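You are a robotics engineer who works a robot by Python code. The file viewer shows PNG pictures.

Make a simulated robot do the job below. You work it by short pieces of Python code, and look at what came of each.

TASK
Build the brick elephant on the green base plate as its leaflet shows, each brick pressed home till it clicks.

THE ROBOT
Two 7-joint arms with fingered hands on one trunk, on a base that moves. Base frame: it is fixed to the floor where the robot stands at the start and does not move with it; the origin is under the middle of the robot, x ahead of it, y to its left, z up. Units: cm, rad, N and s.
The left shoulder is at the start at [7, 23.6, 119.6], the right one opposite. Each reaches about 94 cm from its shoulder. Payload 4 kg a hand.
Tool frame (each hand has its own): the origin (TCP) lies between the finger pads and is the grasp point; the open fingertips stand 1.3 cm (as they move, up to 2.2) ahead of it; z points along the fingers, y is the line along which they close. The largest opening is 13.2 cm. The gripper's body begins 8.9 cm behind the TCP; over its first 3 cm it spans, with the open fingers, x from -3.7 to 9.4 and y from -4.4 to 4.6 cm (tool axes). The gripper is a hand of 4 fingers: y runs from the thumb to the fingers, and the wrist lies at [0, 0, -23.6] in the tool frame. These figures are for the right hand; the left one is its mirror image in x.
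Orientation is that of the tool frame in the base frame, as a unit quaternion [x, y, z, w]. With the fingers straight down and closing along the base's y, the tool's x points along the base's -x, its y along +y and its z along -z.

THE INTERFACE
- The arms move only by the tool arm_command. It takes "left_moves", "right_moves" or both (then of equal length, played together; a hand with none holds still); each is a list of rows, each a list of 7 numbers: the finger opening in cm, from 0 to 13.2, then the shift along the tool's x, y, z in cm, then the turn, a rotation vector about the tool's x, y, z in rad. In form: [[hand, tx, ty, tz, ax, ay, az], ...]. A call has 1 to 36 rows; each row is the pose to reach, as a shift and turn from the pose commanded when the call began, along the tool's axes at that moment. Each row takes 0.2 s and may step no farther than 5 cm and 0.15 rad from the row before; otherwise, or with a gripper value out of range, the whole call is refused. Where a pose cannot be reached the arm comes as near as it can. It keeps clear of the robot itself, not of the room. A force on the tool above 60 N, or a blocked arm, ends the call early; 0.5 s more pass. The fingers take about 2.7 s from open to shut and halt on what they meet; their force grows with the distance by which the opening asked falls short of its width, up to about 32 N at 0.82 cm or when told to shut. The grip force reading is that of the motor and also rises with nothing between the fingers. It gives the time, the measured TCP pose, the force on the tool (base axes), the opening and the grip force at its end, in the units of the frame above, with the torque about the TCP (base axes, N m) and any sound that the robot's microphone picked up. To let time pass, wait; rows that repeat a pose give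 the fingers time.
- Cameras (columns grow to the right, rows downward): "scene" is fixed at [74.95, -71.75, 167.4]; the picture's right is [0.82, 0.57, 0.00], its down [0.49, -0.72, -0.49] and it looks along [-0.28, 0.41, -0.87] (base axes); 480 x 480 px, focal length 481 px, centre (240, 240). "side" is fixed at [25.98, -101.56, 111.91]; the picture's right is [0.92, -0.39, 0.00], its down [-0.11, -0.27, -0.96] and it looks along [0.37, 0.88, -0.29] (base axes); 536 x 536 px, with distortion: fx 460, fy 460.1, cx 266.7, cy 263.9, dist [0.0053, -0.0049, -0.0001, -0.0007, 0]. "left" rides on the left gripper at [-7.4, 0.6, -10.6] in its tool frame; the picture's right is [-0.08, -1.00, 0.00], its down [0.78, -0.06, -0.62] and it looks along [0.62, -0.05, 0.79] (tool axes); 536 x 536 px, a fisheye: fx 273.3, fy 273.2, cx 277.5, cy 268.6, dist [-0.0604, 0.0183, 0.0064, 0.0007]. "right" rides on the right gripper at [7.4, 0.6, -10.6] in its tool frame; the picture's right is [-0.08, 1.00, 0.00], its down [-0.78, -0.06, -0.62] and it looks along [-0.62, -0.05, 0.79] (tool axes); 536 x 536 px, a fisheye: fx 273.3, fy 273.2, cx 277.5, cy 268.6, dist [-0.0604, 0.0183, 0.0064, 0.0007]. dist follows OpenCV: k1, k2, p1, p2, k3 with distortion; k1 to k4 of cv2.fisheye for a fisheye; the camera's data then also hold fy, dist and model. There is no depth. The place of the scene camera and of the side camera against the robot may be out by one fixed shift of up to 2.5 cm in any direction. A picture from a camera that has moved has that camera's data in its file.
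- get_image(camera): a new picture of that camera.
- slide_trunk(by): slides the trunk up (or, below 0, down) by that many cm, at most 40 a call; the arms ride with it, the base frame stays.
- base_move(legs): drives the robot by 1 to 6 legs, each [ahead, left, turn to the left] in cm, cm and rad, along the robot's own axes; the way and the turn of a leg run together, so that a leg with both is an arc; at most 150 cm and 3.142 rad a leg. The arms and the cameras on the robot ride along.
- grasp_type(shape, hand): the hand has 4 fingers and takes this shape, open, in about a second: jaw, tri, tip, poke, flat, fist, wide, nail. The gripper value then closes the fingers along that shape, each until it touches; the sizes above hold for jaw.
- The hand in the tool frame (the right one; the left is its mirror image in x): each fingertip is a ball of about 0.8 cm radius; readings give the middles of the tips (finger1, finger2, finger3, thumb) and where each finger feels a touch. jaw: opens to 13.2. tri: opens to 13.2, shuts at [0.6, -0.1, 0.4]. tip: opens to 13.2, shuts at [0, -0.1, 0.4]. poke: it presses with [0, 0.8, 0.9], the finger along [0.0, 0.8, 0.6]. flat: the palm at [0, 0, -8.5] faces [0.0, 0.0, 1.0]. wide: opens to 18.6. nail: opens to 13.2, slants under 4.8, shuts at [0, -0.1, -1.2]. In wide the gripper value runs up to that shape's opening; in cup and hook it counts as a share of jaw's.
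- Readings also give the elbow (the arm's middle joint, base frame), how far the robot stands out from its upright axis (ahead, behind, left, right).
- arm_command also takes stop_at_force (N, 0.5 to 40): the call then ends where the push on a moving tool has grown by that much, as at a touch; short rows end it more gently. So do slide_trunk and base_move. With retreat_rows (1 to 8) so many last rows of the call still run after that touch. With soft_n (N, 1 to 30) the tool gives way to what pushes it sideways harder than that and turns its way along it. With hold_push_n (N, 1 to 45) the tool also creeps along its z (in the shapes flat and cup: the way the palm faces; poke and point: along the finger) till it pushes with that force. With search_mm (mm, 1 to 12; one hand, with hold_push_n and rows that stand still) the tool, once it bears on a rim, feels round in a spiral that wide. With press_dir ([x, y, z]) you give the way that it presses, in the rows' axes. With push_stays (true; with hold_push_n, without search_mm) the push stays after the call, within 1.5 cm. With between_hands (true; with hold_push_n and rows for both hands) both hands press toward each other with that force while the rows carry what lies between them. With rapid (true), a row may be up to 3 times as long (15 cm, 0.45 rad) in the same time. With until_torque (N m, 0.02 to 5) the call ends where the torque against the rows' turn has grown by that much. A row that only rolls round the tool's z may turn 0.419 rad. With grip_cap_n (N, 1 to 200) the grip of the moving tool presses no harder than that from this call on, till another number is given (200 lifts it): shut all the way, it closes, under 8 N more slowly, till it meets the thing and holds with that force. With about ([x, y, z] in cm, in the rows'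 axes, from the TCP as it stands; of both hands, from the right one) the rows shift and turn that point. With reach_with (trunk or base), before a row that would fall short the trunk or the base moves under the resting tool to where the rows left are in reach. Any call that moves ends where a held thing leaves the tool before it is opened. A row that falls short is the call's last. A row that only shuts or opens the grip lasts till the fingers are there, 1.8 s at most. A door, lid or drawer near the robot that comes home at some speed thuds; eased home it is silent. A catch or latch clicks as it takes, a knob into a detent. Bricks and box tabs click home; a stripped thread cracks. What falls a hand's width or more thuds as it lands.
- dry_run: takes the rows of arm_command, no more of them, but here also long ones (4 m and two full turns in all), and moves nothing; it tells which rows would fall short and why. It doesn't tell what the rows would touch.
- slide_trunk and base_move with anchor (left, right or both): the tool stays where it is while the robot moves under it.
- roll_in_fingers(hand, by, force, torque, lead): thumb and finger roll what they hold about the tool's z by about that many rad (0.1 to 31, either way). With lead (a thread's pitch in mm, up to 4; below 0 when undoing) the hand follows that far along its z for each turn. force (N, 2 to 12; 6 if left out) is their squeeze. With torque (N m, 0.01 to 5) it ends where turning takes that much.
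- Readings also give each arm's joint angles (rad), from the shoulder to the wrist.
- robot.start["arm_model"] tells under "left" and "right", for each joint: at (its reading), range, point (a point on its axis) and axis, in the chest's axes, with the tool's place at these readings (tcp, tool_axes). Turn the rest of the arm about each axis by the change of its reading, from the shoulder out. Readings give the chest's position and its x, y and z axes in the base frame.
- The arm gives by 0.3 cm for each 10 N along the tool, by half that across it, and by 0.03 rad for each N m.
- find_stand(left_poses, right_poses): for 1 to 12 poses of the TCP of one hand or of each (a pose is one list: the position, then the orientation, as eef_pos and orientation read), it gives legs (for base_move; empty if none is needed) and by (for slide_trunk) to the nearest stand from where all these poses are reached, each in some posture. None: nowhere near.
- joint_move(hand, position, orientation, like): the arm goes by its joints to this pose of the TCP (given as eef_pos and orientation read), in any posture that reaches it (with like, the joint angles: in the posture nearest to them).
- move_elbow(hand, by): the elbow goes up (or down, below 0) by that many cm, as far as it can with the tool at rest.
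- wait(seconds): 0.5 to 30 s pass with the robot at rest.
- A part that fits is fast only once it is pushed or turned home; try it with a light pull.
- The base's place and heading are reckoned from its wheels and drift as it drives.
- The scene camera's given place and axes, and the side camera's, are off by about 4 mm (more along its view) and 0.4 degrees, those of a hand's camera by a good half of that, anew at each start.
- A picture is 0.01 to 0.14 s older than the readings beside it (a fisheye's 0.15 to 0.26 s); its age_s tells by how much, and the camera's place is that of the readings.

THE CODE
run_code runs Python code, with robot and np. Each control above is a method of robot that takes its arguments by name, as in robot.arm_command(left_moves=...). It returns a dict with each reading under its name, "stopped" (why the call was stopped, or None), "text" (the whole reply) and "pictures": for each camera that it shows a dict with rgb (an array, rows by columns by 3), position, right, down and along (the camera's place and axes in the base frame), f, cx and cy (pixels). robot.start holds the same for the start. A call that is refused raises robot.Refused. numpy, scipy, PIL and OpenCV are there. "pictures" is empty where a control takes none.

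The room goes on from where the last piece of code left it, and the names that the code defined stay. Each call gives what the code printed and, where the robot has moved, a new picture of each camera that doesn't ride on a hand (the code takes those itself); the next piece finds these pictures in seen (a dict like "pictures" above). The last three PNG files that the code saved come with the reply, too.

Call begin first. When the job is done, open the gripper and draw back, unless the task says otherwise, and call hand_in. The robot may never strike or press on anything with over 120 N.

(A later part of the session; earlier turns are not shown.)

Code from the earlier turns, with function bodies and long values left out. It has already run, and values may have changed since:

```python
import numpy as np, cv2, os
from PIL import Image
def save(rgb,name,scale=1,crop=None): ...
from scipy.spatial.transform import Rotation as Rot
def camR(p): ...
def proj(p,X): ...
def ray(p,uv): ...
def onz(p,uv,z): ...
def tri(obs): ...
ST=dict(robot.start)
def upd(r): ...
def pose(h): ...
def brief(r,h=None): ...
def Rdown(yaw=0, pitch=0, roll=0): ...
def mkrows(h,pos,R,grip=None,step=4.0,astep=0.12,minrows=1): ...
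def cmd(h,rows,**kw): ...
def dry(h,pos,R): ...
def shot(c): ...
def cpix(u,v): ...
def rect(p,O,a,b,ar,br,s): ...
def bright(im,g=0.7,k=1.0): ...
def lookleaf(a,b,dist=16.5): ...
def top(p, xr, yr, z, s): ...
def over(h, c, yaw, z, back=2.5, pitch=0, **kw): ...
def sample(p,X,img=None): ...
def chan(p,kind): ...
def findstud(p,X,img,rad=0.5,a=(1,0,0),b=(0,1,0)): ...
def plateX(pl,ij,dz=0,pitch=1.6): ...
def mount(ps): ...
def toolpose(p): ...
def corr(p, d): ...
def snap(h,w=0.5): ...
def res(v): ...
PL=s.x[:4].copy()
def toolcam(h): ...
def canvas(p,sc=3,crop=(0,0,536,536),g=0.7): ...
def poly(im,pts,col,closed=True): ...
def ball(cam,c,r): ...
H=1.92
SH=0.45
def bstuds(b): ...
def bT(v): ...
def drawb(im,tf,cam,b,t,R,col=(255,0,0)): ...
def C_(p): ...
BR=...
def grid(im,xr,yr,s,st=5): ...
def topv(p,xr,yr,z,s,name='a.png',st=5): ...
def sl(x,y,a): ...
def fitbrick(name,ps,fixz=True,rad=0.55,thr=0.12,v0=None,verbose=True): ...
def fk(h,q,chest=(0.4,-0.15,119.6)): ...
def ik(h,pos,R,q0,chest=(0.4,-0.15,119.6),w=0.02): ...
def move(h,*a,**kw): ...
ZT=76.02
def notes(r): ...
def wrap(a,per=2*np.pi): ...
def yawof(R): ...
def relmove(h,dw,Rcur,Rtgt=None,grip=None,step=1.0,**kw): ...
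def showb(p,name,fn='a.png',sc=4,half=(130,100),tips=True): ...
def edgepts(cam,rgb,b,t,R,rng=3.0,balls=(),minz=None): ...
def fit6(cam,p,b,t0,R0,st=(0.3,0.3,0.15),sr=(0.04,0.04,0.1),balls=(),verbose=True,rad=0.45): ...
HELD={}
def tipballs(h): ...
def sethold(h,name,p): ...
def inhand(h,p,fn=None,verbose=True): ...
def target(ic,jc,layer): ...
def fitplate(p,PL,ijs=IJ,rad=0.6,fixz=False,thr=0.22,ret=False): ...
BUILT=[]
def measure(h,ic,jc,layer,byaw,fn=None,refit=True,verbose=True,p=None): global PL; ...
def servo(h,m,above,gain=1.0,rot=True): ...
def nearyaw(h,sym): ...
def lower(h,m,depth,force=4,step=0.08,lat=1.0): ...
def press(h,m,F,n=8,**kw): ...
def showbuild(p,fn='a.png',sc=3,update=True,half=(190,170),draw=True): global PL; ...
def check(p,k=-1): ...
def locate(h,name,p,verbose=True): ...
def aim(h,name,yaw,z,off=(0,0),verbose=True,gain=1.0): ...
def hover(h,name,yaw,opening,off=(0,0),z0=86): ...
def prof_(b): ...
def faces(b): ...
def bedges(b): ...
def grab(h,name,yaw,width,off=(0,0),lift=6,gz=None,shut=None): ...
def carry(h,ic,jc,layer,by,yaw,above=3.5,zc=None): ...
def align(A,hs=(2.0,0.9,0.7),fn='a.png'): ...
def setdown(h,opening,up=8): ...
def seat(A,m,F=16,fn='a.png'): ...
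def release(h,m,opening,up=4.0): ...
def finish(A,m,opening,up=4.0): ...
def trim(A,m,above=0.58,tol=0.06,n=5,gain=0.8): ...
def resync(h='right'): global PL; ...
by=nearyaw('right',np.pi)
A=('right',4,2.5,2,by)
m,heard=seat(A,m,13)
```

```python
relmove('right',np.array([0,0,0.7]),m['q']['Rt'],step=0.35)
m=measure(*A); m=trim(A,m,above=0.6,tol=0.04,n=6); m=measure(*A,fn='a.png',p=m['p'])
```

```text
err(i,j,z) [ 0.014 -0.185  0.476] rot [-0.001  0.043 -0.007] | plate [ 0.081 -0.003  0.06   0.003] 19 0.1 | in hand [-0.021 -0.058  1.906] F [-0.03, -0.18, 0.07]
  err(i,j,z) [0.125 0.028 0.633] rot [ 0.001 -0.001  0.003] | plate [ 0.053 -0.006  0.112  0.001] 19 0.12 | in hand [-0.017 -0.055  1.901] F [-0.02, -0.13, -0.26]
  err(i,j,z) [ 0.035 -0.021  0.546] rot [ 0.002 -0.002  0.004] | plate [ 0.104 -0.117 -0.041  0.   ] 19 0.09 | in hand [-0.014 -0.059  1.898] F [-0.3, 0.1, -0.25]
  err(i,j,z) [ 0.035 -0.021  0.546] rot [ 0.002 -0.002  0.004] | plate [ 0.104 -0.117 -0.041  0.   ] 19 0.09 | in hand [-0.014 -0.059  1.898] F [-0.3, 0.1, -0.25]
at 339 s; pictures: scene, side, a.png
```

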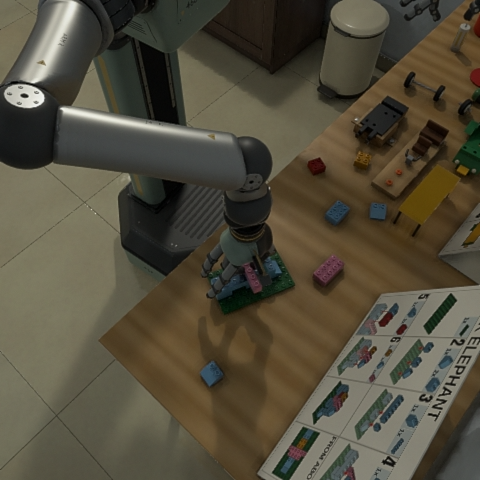

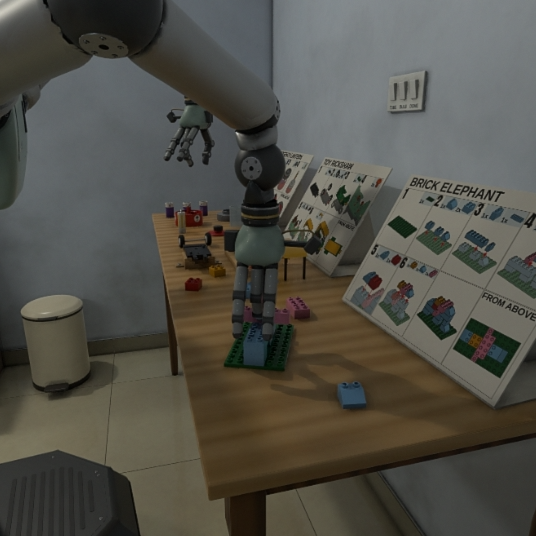

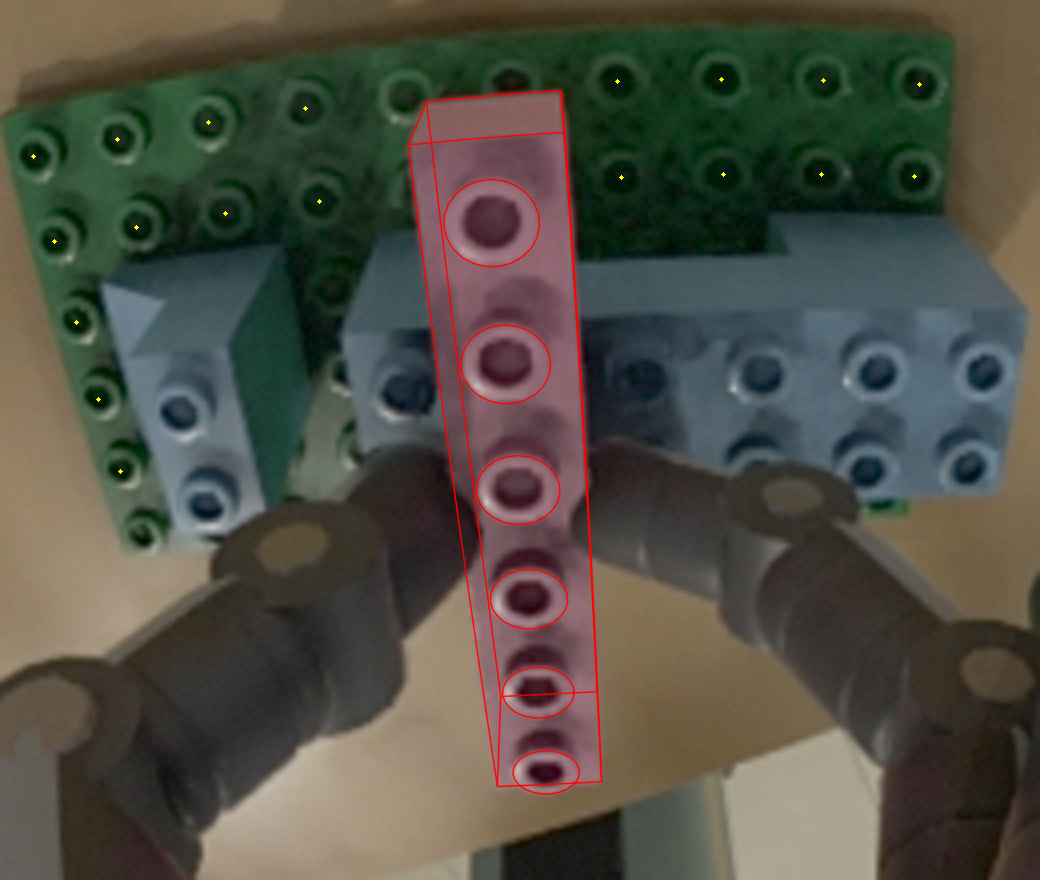

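```python
def creep(A,m,n=10,tol=0.065,zin=0.30,bias=(0,0)):
    h=A[0]
    for k in range(n):
        e=m['err']-[bias[0],bias[1],0]; F=ST[h+'_mean force'][2]; lat=np.linalg.norm(e[:2])
        if e[2]<zin and lat<0.12: return m,True
        if lat>tol: dz=(0.08 if F>1.5 else (-0.05 if e[2]>0.56 else 0)); g=0.8
        else: dz=-min(0.2,max(0.1,e[2]-0.3)); g=0.5
        if F>8: dz=0.15
        dl=Rot.from_euler('z',m['v'][3]).apply([-g*e[0],-g*e[1],dz])
        relmove(h,dl,m['q']['Rt']); m=measure(*A)
    return m,False
m,ok=creep(A,m); print(ok)
if ok:
    r=press('right',m,13); m=measure(*A,fn='a.png')
    if 'click' in str(r.get('heard')): finish(A,m,2.8)
```

```text
err(i,j,z) [-0.004 -0.008  0.376] rot [-0.001 -0.003  0.001] | plate [ 0.022 -0.064 -0.041  0.003] 19 0.06 | in hand [-0.012 -0.058  1.905] F [0.03, -0.15, -0.44]
  err(i,j,z) [-0.001 -0.007  0.335] rot [-0.001 -0.002  0.001] | plate [ 0.052 -0.045 -0.036  0.005] 19 0.09 | in hand [-0.013 -0.056  1.891] F [-0.05, -0.17, 1.49]
  err(i,j,z) [ 0.001 -0.012  0.303] rot [-0.014 -0.004  0.001] | plate [ 0.055 -0.042 -0.031  0.005] 19 0.11 | in hand [ 0.011 -0.058  1.876] F [0.67, -0.69, 3.97]
  err(i,j,z) [-0.001 -0.013  0.301] rot [-0.015 -0.003  0.001] | plate [ 0.052 -0.045 -0.038  0.005] 19 0.1 | in hand [ 0.013 -0.055  1.873] F [0.76, -0.48, 4.56]
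  err(i,j,z) [ 0.005 -0.012  0.19 ] rot [-0.023 -0.01  -0.001] | plate [ 0.069 -0.143  0.123  0.005] 19 0.09 | in hand [ 0.024 -0.066  1.871] F [0.89, -0.26, 5.19]
True
right t 345.4 pos [53.59, -35.82, 82.27] q [0.963, -0.269, 0.003, -0.01] F [-0.7, -1.1, 12.6] M [-0.06, 0.01, 0.01] gap 1.66 gf 32.3 stopped None
  >> right_touch: [-, [0.03, 0.65, 0.39], -, [0.08, -0.88, 0.19]]
  >> heard: click
  mean F [0.06, -1.06, 10.7]
  err(i,j,z) [ 0.004 -0.009  0.009] rot [-0.003  0.004 -0.001] | plate [ 0.062 -0.072  0.026  0.004] 18 0.09 | in hand [-0.008 -0.02   1.802] F [-0.56, -1.47, 12.62]
  eased F [-0.2, -1.3, 7.9]
  eased F [0.7, 0.0, 3.1]
  open F [-0.6, -0.8, 0.4] 2.7
  >> right_touch: [-, [-0.39, 1.63, 1.31], -, -]
right t 350.1 pos [53.51, -35.65, 86.3] q [0.963, -0.269, 0.002, -0.012] F [-1.0, 0.1, 0.1] M [0.0, -0.02, -0.02] gap 2.79 gf 0.0 stopped None
  plate [ 54.108 -34.971  77.117   1.026] [ 0.089 -0.085  0.126  0.005] 19 0.09
  check p16 [0.011 0.    0.01 ] [0.001 0.001 0.001]
at 351 s; pictures: scene, side, a.png, b.png
```

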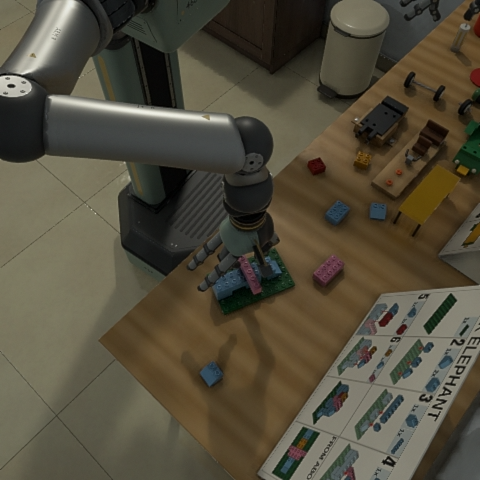

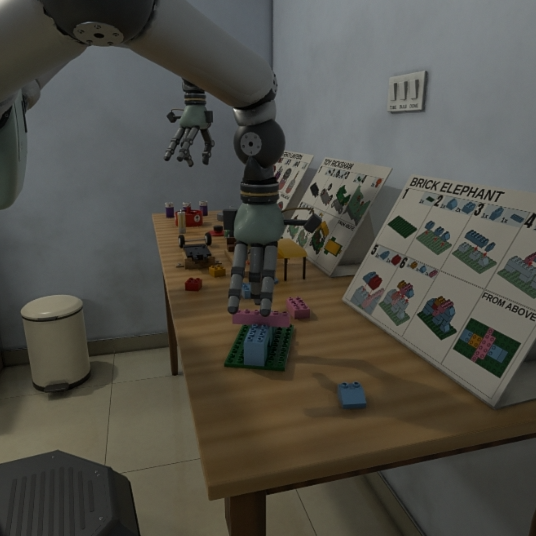

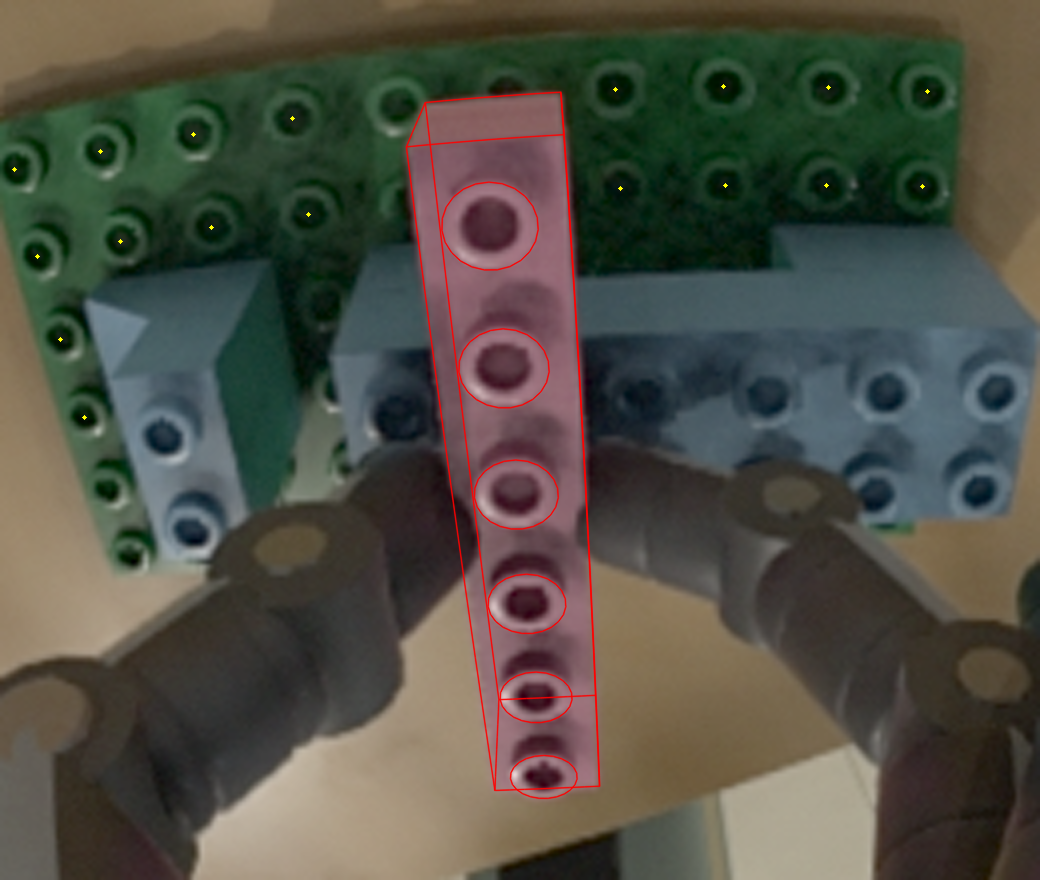

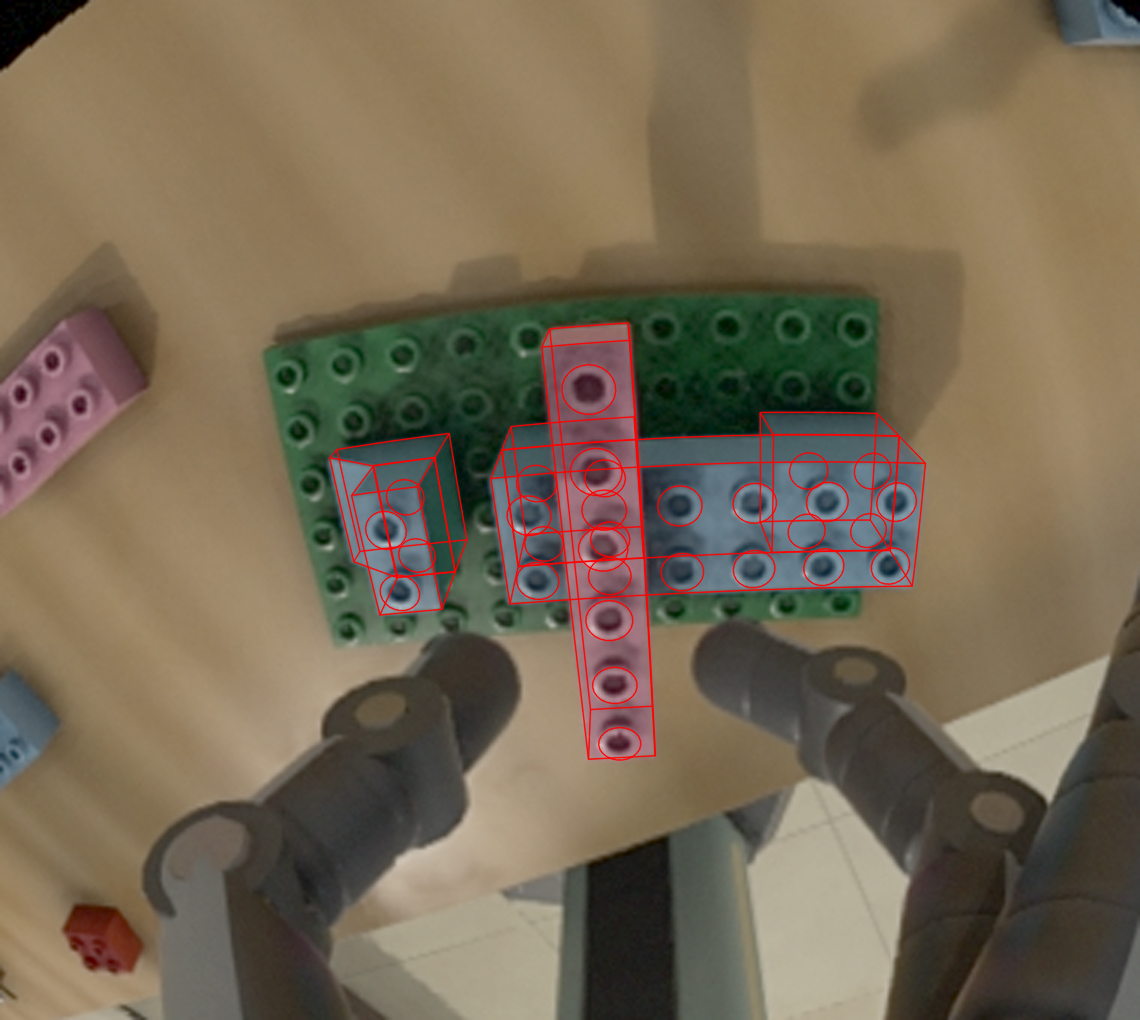

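```python
move('right',pose('right')[0]+[0,0,3],Rdown(2.59))
BR['b23']['v']=np.array([60.9,-10.55,ZT,1.456])
hover('right','b23',1.456,4.5,z0=89)
```

```text
right t 351.4 pos [53.6, -35.68, 89.24] q [0.962, -0.272, -0.002, -0.001] F [0.1, -0.5, -0.3] M [0.01, -0.01, 0.0] gap 2.78 gf 0.0 stopped None
right t 354.0 pos [60.85, -10.71, 89.04] q [-0.664, 0.747, -0.003, -0.003] F [0.2, 0.0, -0.2] M [0.02, 0.0, -0.03] gap 4.39 gf 0.2 stopped None
[1.969, 0.361, -2.037, 1.667, -1.225, 0.333, -0.175]
   b23 [ 60.958 -10.687  76.02    1.456] z 75.94 edges 83
   aim d [-0.034 -0.147 -8.362] dyaw 0.002
   b23 [ 60.942 -10.621  76.02    1.456] z 75.99 edges 78
   aim d [-0.196  0.187 -0.509] dyaw -0.001
at 359 s; pictures: scene, side, a.png
```

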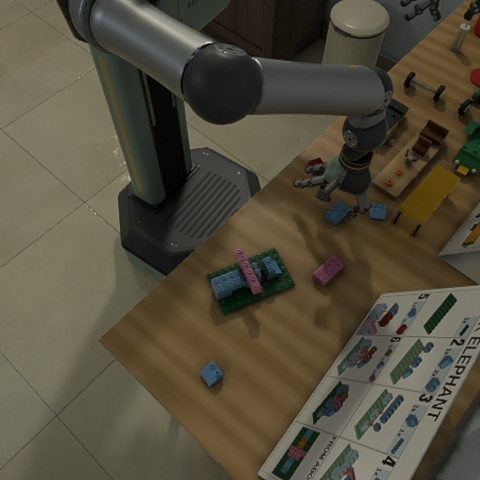

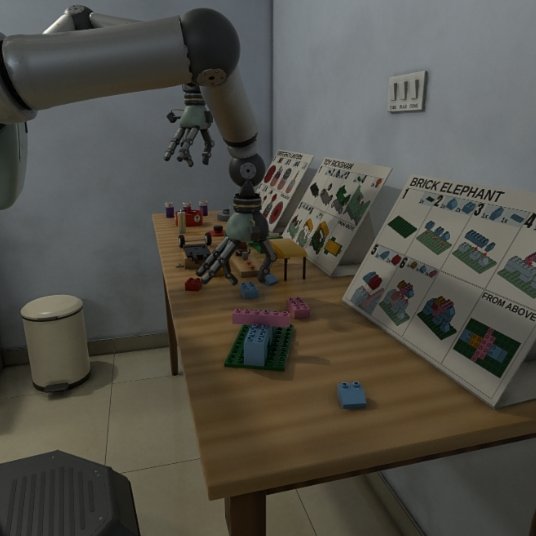

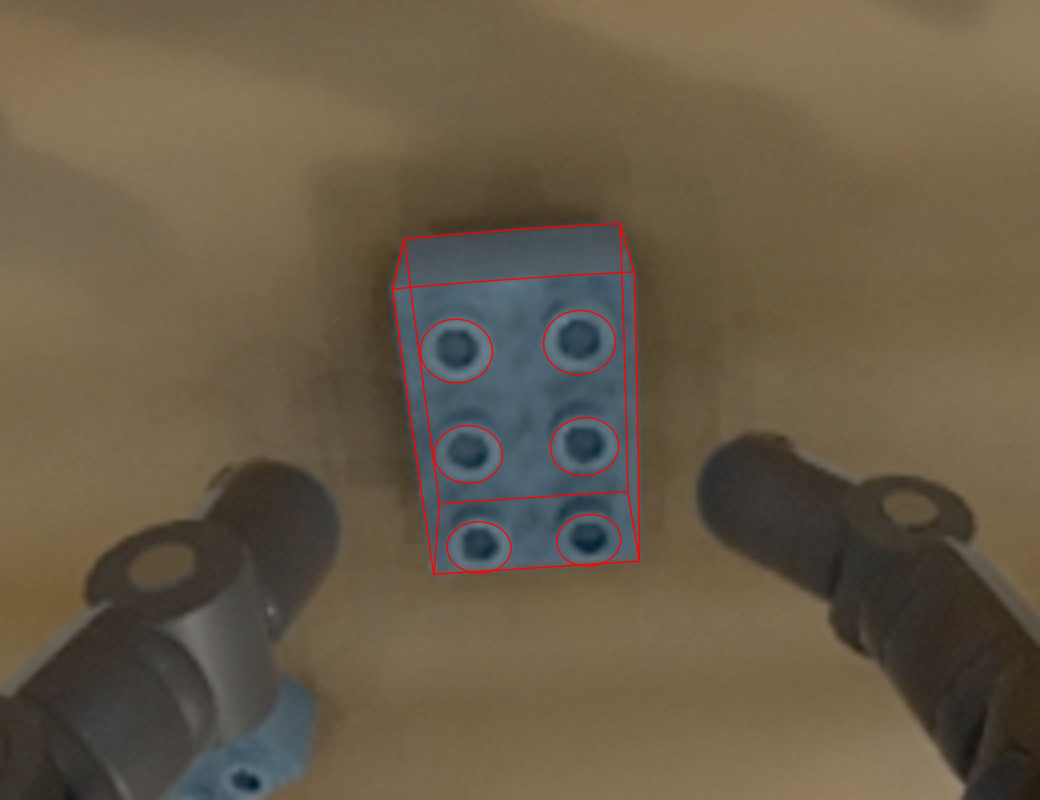

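```python
def servo(h,m,above,gain=1.0,rot=True,off=(0,0)):
    q=m['q']; d=HELD[h]
    Rt=m['Rg']*d['R'].inv() if rot else q['Rt']
    pt=m['tg']+Rot.from_euler('z',m['v'][3]).apply([off[0],off[1],above])-Rt.apply(d['t'])
    return relmove(h,(pt-q['pt'])*gain,q['Rt'],Rt,step=0.6,stop_at_force=6)
def align2(A,steps,fn='a.png'):
    h=A[0]
    for a,off in steps:
        m=measure(*A)
        if abs(m['er'][2])>0.3 or np.linalg.norm(m['err'][:2])>1.5 or abs(ST[h+'_mean force'][2])>3: print('LARGE ERROR OR CONTACT'); return m
        r=servo(h,m,a,off=off)
        if r['stopped']: break
    return measure(*A,fn=fn)
aim('right','b23',1.456,ZT+3.5)
grab('right','b23',1.456,3.2,lift=8,gz=1.8)
Image.open('a.png').save('c.png')
carry('right',6,2.5,2,0,PL[3])
by=nearyaw('right',np.pi); A=('right',6,2.5,2,by); print(by)
m=align2(A,[(3.0,(0.35,0)),(2.5,(0.3,0)),(1.2,(0.3,0)),(0.8,(0.12,0))])
```

```text
b23 [ 60.795 -10.606  76.02    1.455] z 75.93 edges 80
   aim d [ 0.099 -0.043 -0.553] dyaw -0.002
   b23 [ 60.869 -10.579  76.02    1.455] z 75.92 edges 76
   aim d [ 0.    -0.007 -0.978] dyaw -0.002
   b23 [ 60.997 -10.678  76.02    1.455] z 75.9 edges 77
   aim d [-0.014 -0.007 -0.796] dyaw 0.005
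  grip point in tool [-0.035 -0.069  1.824] F [0.08, -0.11, 0.09]
right t 365.1 pos [60.75, -10.68, 77.7] q [-0.663, 0.749, -0.001, 0.001] F [0.7, -0.2, -0.2] M [0.01, -0.02, -0.01] gap 2.87 gf 30.7 stopped None
  >> right_touch: [-, [0.02, 1.66, 0.42], -, [-0.01, -1.62, 0.15]]
[[2.26, 8.24, 0.25], [0.0, 2.0, 0.43], [-2.32, 7.88, 0.32], [0.02, -2.2, 0.14]]
right t 367.2 pos [60.77, -10.72, 85.8] q [-0.663, 0.749, -0.001, 0.002] F [-0.5, 0.2, -1.1] M [0.02, 0.01, 0.01] gap 2.87 gf 30.9 stopped None
  fit6 t [-0.085 -0.044  1.825] drot [ 0.041 -0.002  0.004] studs 6 edges 60 rms 0.43 sd [0.013 0.005 0.02  0.006 0.004 0.003]
  in hand: up axis in tool [-0.002  0.037 -0.999] x axis [-1.     0.002  0.002]
  >> right_touch: [-, [0.04, 1.56, 0.45], -, [0.09, -1.63, 0.28]]
right t 370.7 pos [55.32, -33.0, 87.06] q [-0.493, 0.87, 0.001, -0.001] F [-0.1, 0.1, 0.0] M [-0.02, 0.01, -0.01] gap 2.86 gf 29.7 stopped None
  >> right_touch: [-, [-0.02, 1.48, 0.34], -, [0.02, -1.6, 0.22]]
[2.051, 0.953, -2.171, 1.906, -1.293, 0.188, -0.133]
0.0
  err(i,j,z) [ 0.079 -0.236  4.89 ] rot [-0.032  0.01   0.013] | plate [-0.077 -0.091  0.13  -0.003] 18 0.1 | in hand [-0.058 -0.052  1.808] F [-0.01, -0.03, -0.17]
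  err(i,j,z) [0.391 0.037 2.889] rot [-0.004 -0.002 -0.006] | plate [-0.068 -0.016 -0.    -0.003] 16 0.13 | in hand [-0.061 -0.061  1.81 ] F [-0.28, 0.2, -0.32]
  err(i,j,z) [0.369 0.075 2.447] rot [-0.004 -0.002  0.003] | plate [ 0.051  0.008  0.01  -0.003] 16 0.12 | in hand [-0.063 -0.063  1.813] F [0.12, 0.07, -0.35]
  err(i,j,z) [ 0.25  -0.132  1.222] rot [ 0.009 -0.021 -0.001] | plate [-0.016  0.059  0.03  -0.001] 11 0.12 | in hand [-0.103 -0.084  1.845] F [-0.12, -0.11, 0.05]
  err(i,j,z) [0.059 0.043 0.811] rot [0.001 0.006 0.001] | plate [ 0.07  -0.    -0.006 -0.002] 14 0.11 | in hand [-0.042 -0.09   1.792] F [0.28, 0.09, -0.15]
at 377 s; pictures: scene, side, c.png, a.png
```

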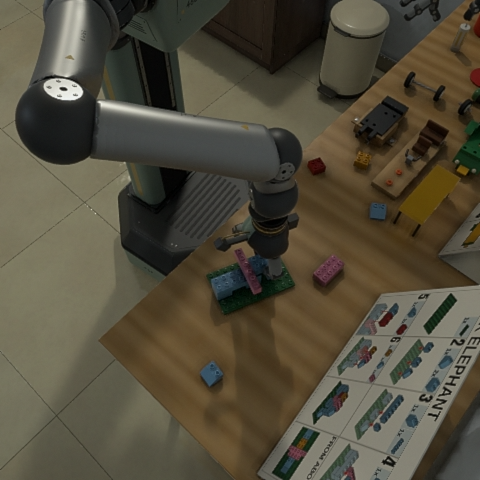

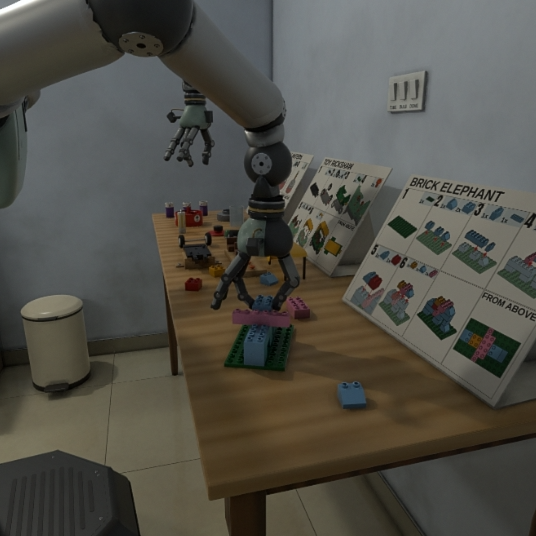

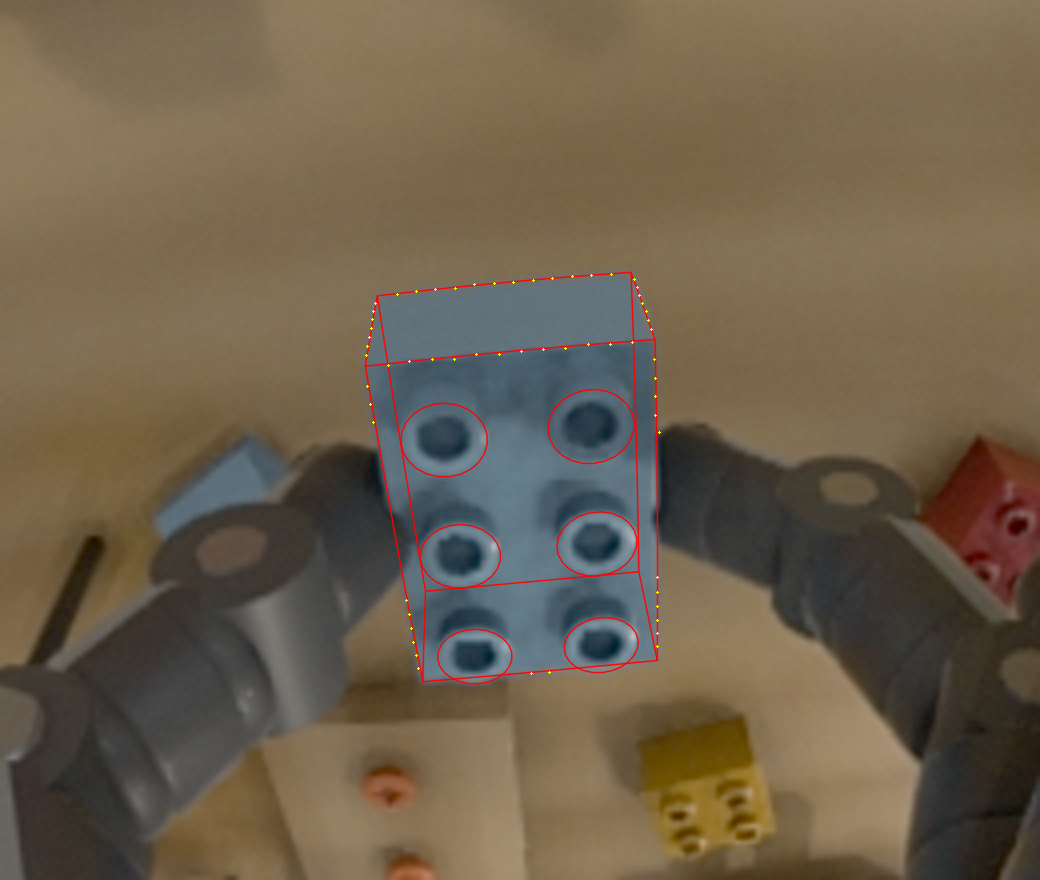

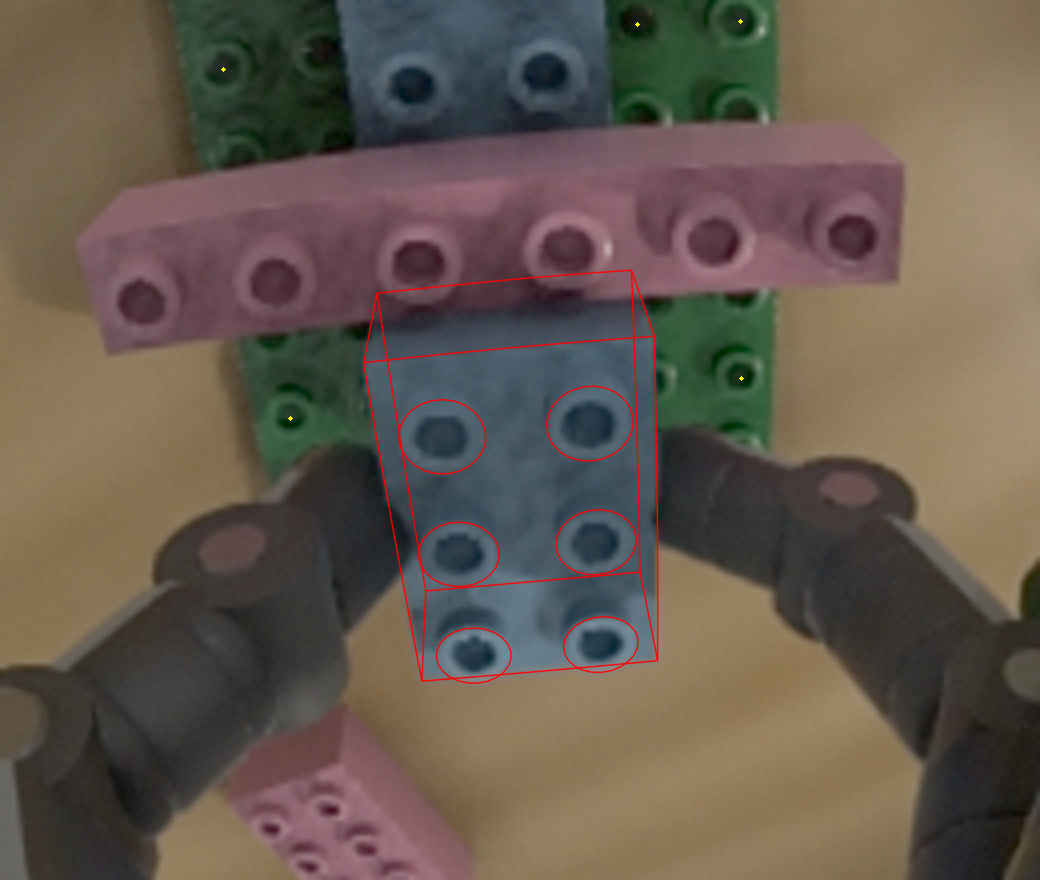

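```python
OCC=[None]
_edgepts=edgepts
def edgepts(cam,rgb,b,t,R,rng=3.0,balls=(),minz=None):
    ed=_edgepts(cam,rgb,b,t,R,rng,balls)
    if OCC[0] is None: return ed
    return [e for e in ed if not OCC[0](t+R.apply(e[0]))]
def occluder(q,v,toworld,skip=None):
    Rp=Rot.from_euler('z',v[3]).inv(); boxes=[]
    for name,ic,jc,layer,by in BUILT:
        if name==skip: continue
        nx,ny=BR[name]['n']
        if abs(np.sin(by))>0.5: nx,ny=ny,nx
        c=np.array([(ic-4.5)*1.6,(jc-2.5)*1.6,-SH+layer*H])
        boxes.append((c+[-nx*0.8-0.2,-ny*0.8-0.2,0],c+[nx*0.8+0.2,ny*0.8+0.2,H+0.25]))
        boxes.append((c+[-nx*0.8+0.15,-ny*0.8+0.15,0.],c+[nx*0.8-0.15,ny*0.8-0.15,H+SH+0.1]))
    co=Rp.apply(q['position']-v[:3])
    def f(X):
        X=Rp.apply(toworld(X)-v[:3]); d=co-X; d/=np.linalg.norm(d)
        pts=X+d*np.arange(0.25,8,0.1)[:,None]
        return any(((pts>lo)&(pts<hi)).all(1).any() for lo,hi in boxes)
    return f
def measure(h,ic,jc,layer,byaw,fn=None,refit=True,verbose=True,p=None):
    if p is None: p=snap(h)
    q=C_(p); v,o,e=fitplate(q,PL); d=HELD[h]
    if refit:
        OCC[0]=occluder(q,v,lambda X:q['pt']+q['Rt'].apply(X))
        try: d['t'],d['R'],ed=fit6(toolcam(h),p,BR[d['name']],d['t'],d['R'],st=(0.1,0.1,0.08),sr=(0.015,0.012,0.015),balls=tipballs(h),verbose=False,rad=0.35)
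        finally: OCC[0]=None
    tb=q['pt']+q['Rt'].apply(d['t']); Rb=q['Rt']*d['R']
    tg=plateX(v,[[ic,jc]],-SH+layer*H)[0]; Rg=Rot.from_euler('z',v[3]+byaw)
    err=Rot.from_euler('z',v[3]).inv().apply(tb-tg); er=Rot.from_euler('z',v[3]).inv().apply((Rb*Rg.inv()).as_rotvec())
    if verbose: print('  err(i,j,z)',err,'rot',er,'| plate',v-PL,len(o),round(float(e),2),'| in hand',d['t'],'F',ST.get(h+'_mean force'))
    if fn:
        c=proj(q,tb+[0,0,1])[0].astype(int); im,tf=canvas(p,4,(max(0,c[0]-130),max(0,c[1]-120),c[0]+130,c[1]+100),0.6)
        drawb(im,tf,q,BR[d['name']],tb,Rb)
        if refit:
            for e_ in ed: cv2.circle(im,tuple(np.round(tf(e_[1])).astype(int).tolist()),1,(0,255,255),-1)
        for u in proj(q,plateX(v,o[:,:2])): cv2.circle(im,tuple(np.round(tf(u)).astype(int).tolist()),2,(255,255,0),-1)
        save(im,fn)
    return dict(p=p,q=q,v=v,tb=tb,Rb=Rb,tg=tg,Rg=Rg,err=err,er=er)
def check(p,k=-1):
    q=C_(p); v,o,e=fitplate(q,PL); name,ic,jc,layer,by=BUILT[k]
    tg=plateX(v,[[ic,jc]],-SH+layer*H)[0]; Rg=Rot.from_euler('z',v[3]+by)
    OCC[0]=occluder(q,v,lambda X:X,name)
    try: t,R,ed=fit6(q,p,BR[name],tg,Rg,verbose=False)
    finally: OCC[0]=None
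    Rp=Rot.from_euler('z',v[3]).inv()
    print('  check',name,Rp.apply(t-tg),Rp.apply((R*Rg.inv()).as_rotvec()))
m=measure(*A); m=measure(*A,fn='c.png')
m=trim(A,m,above=0.6,tol=0.06)
m,ok=creep(A,m,zin=0.34); print(ok); m=measure(*A,fn='a.png',p=m['p'])
```

```text
err(i,j,z) [0.077 0.033 0.806] rot [ 0.002  0.005 -0.   ] | plate [ 0.057 -0.012 -0.008 -0.002] 14 0.15 | in hand [-0.051 -0.087  1.799] F [0.21, 0.0, -0.38]
  err(i,j,z) [0.081 0.031 0.804] rot [ 0.002  0.004 -0.   ] | plate [ 0.055 -0.011 -0.01  -0.002] 14 0.14 | in hand [-0.054 -0.087  1.803] F [-0.11, 0.07, 0.28]
  err(i,j,z) [ 0.096 -0.024  0.556] rot [-0.001  0.008  0.001] | plate [ 0.021  0.089  0.021 -0.003] 12 0.1 | in hand [-0.049 -0.092  1.799] F [-0.19, 0.33, -0.11]
  err(i,j,z) [-0.014  0.043  0.57 ] rot [-0.002  0.007  0.001] | plate [-0.058  0.016 -0.001 -0.002] 14 0.14 | in hand [-0.053 -0.095  1.805] F [-0.07, -0.53, 0.11]
  err(i,j,z) [-0.018 -0.032  0.398] rot [0.007 0.009 0.003] | plate [-0.029  0.167 -0.042 -0.004] 11 0.08 | in hand [-0.042 -0.103  1.785] F [0.04, 0.07, 0.12]
  err(i,j,z) [-0.019 -0.027  0.352] rot [0.007 0.005 0.003] | plate [ 0.106  0.006 -0.009 -0.003] 12 0.14 | in hand [-0.046 -0.104  1.778] F [0.71, 0.1, 0.46]
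  err(i,j,z) [-0.025 -0.027  0.344] rot [0.006 0.004 0.003] | plate [ 0.086  0.005 -0.009 -0.003] 13 0.13 | in hand [-0.044 -0.109  1.767] F [0.85, -0.3, 2.45]
  err(i,j,z) [-0.017 -0.03   0.301] rot [0.003 0.004 0.004] | plate [-0.142  0.005  0.067 -0.003] 11 0.12 | in hand [-0.045 -0.115  1.756] F [0.54, -0.42, 3.88]
True
  err(i,j,z) [-0.018 -0.031  0.302] rot [0.003 0.004 0.004] | plate [-0.142  0.005  0.067 -0.003] 11 0.12 | in hand [-0.045 -0.115  1.755] F [0.54, -0.42, 3.88]
at 383 s; pictures: scene, side, c.png, a.png
```

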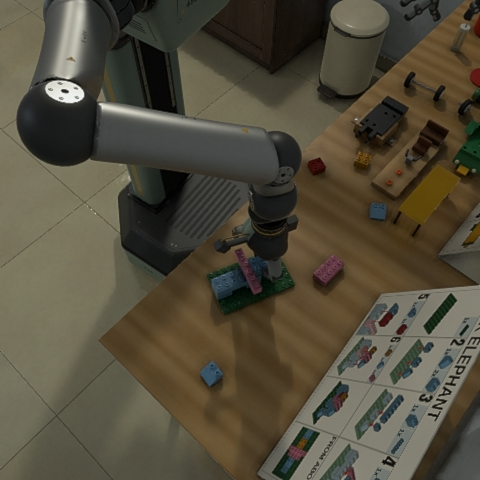

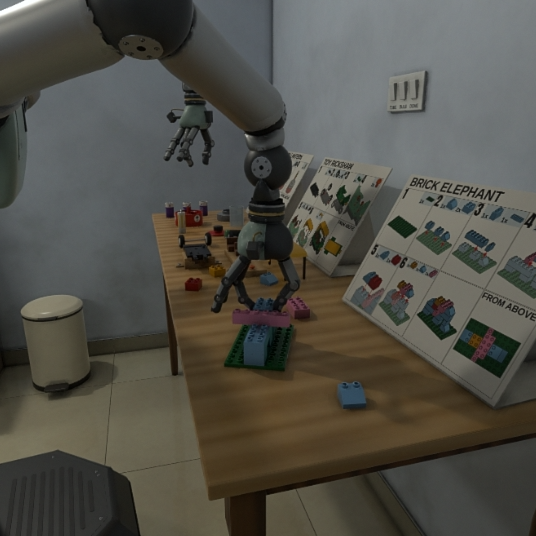

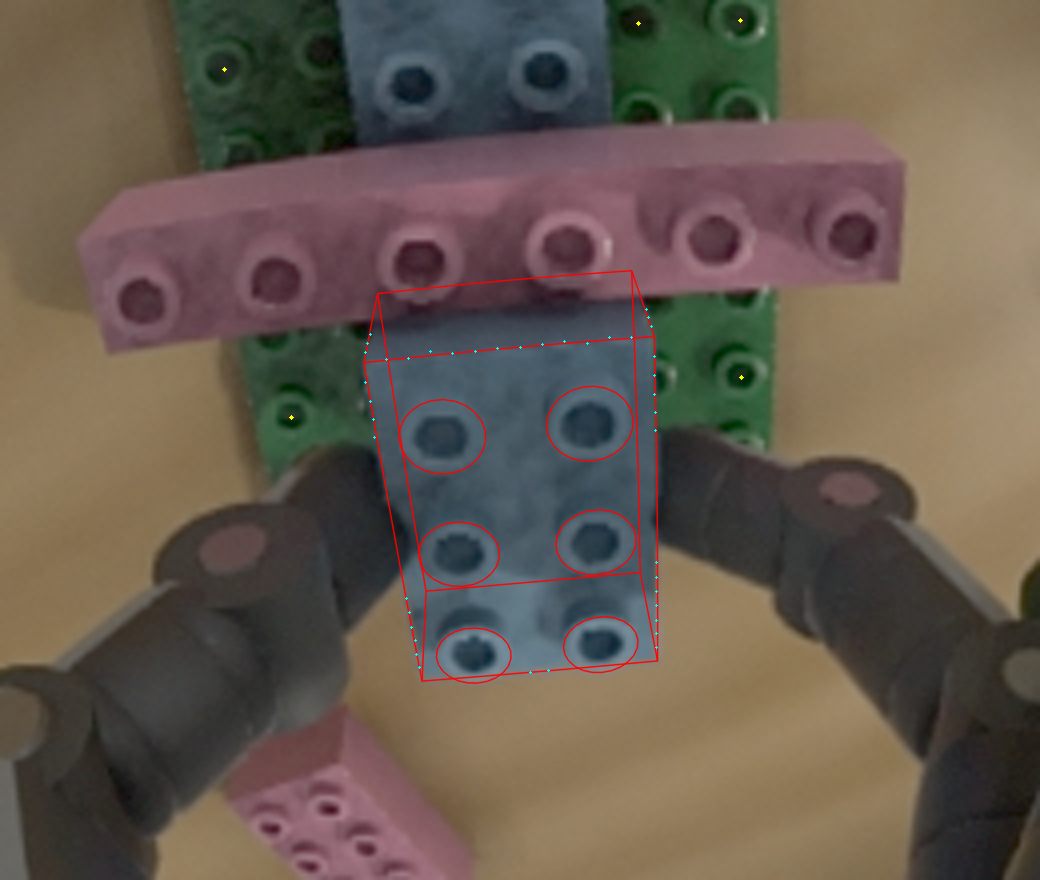

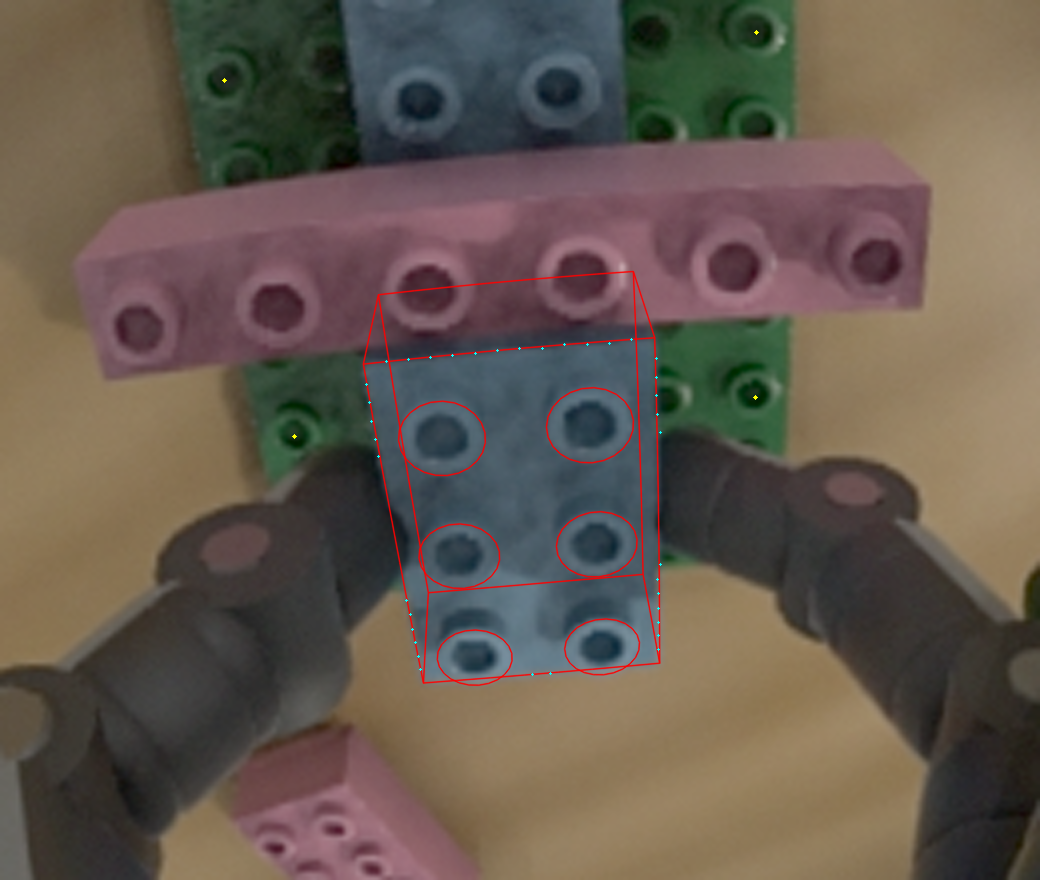

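```python
r=press('right',m,18); m=measure(*A,fn='a.png')
if 'click' in str(r.get('heard')): finish(A,m,4.5)
```

```text
right t 385.2 pos [55.38, -32.9, 82.02] q [-0.488, 0.872, 0.01, -0.012] F [-1.0, -3.2, 16.9] M [-0.07, -0.11, -0.01] gap 2.97 gf 32.2 stopped None
  >> right_touch: [-, [0.03, 1.45, 0.38], -, [0.03, -1.57, 0.15]]
  >> heard: click
  mean F [-0.1, -2.43, 13.89]
  err(i,j,z) [-0.026 -0.012 -0.008] rot [-0.001  0.     0.005] | plate [-0.027 -0.029  0.084 -0.003] 13 0.15 | in hand [-0.02  -0.057  1.632] F [-0.22, -3.62, 16.89]
  eased F [-0.1, -1.5, 7.6]
  eased F [0.8, 0.3, 3.5]
  open F [0.7, 1.2, -1.1] 4.51
right t 390.0 pos [55.35, -32.97, 85.81] q [-0.49, 0.872, 0.011, -0.014] F [0.1, 0.4, 0.2] M [-0.02, -0.01, 0.02] gap 4.51 gf 0.1 stopped None
  plate [ 54.071 -34.869  77.084   1.024] [-0.038  0.102  0.093 -0.002] 16 0.1
  check b23 [-0.079 -0.051  0.09 ] [-0.01   0.003  0.005]
at 390 s; pictures: scene, side, a.png, b.png
```

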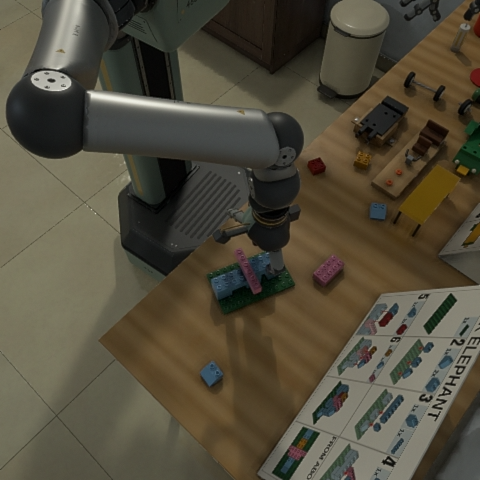

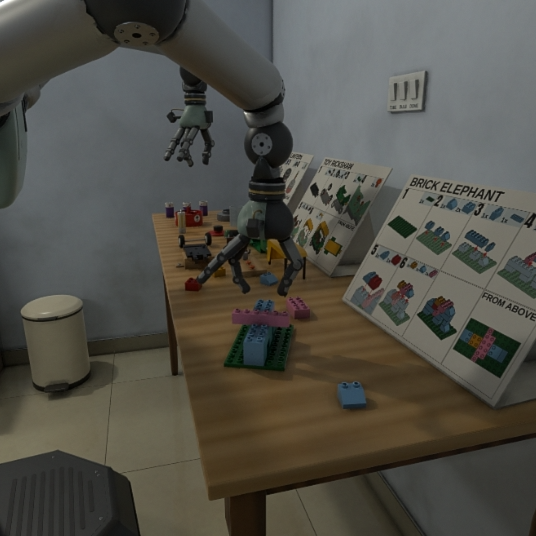

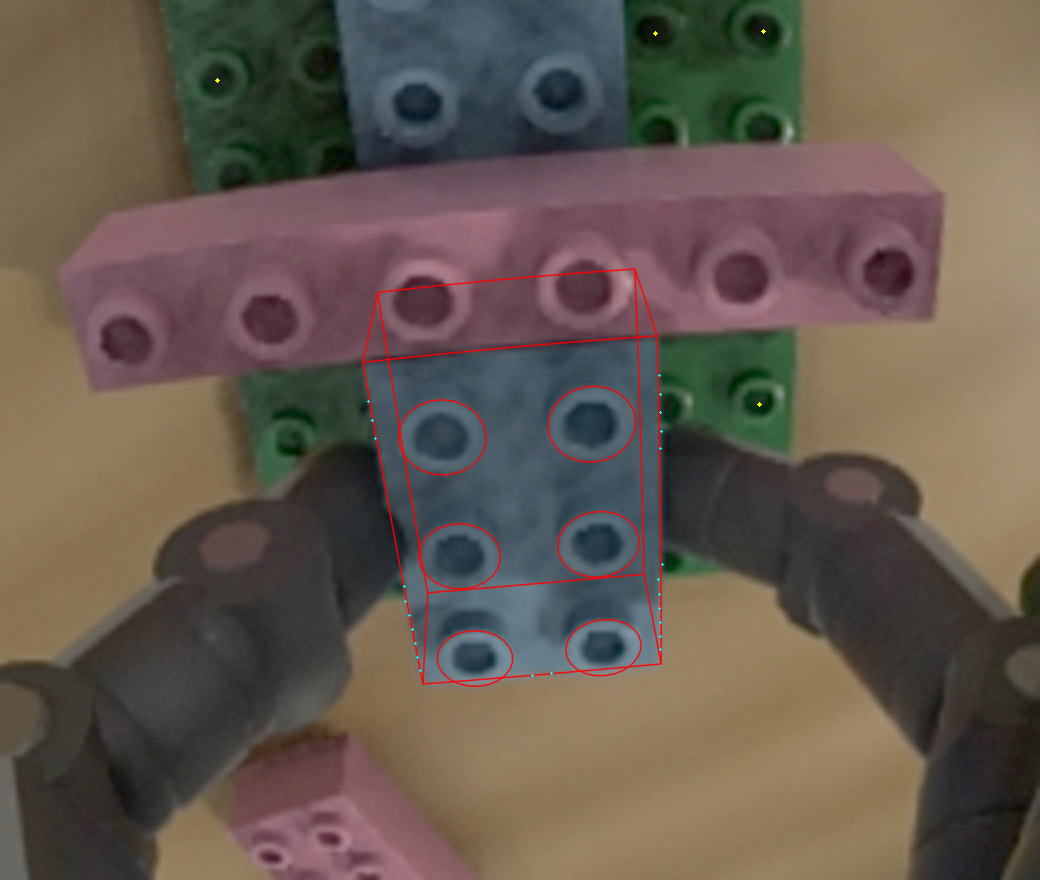

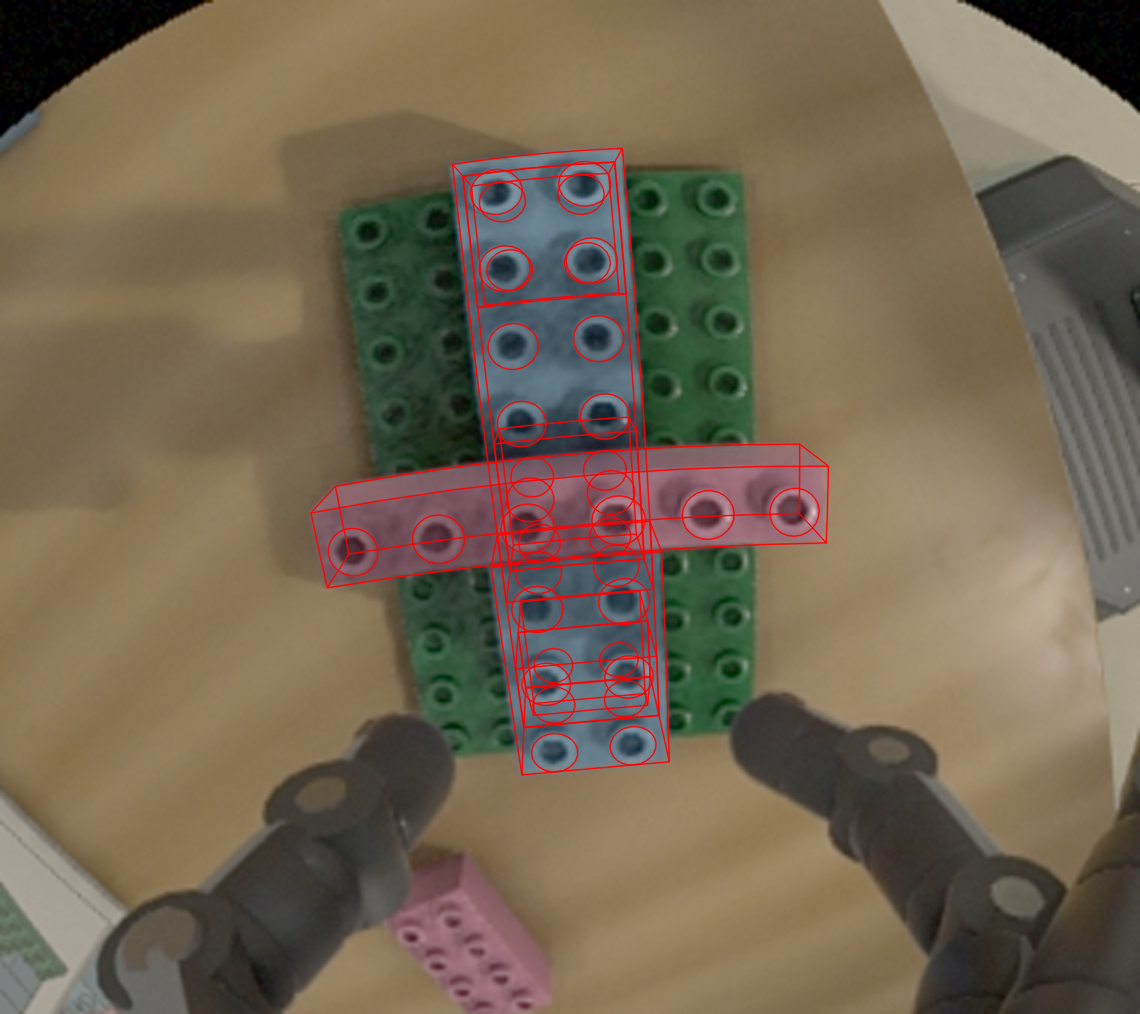

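```python
move('right',pose('right')[0]+[0,0,3],Rdown(1.02))
BR['red']['v']=np.array([50.55,-1.85,ZT,1.011])
r=dry('right',[50.5,-1.8,89],Rdown(1.011)); r2=dry('right',[50.5,-1.8,77.8],Rdown(1.011))
if 'every row' in r['text'] and 'every row' in r2['text']: hover('right','red',1.011,4.5,z0=89)
```

```text
right t 391.2 pos [55.46, -32.88, 88.78] q [-0.489, 0.873, -0.001, 0.0] F [-0.6, 0.4, -0.3] M [-0.01, 0.0, 0.02] gap 4.5 gf 0.0 stopped None
every row is in reach
right fingertips at the last pose, as now bent (base frame): [[40.5, 1.8, 90.3], [47.8, -0.1, 88.7], [43.0, 5.6, 90.3], [53.2, -3.5, 88.8]]
every row is in reach
right fingertips at the last pose, as now bent (base frame): [[40.5, 1.7, 79.1], [47.8, -0.1, 77.5], [43.0, 5.6, 79.1], [53.2, -3.6, 77.6]]
right t 393.3 pos [50.33, -1.57, 89.01] q [-0.484, 0.875, 0.0, 0.0] F [0.0, 0.4, -0.1] M [0.02, -0.01, 0.01] gap 4.5 gf 0.1 stopped None
[1.979, 0.23, -1.927, 1.944, -1.187, 0.274, 0.686]
   red [50.552 -1.743 76.02   1.013] z 75.93 edges 66
   aim d [ 0.253 -0.227 -8.426] dyaw -0.0
   red [50.63  -1.78  76.02   1.012] z 75.93 edges 63
   aim d [-0.029  0.327 -0.836] dyaw -0.001
at 398 s; pictures: scene, side, a.png
```

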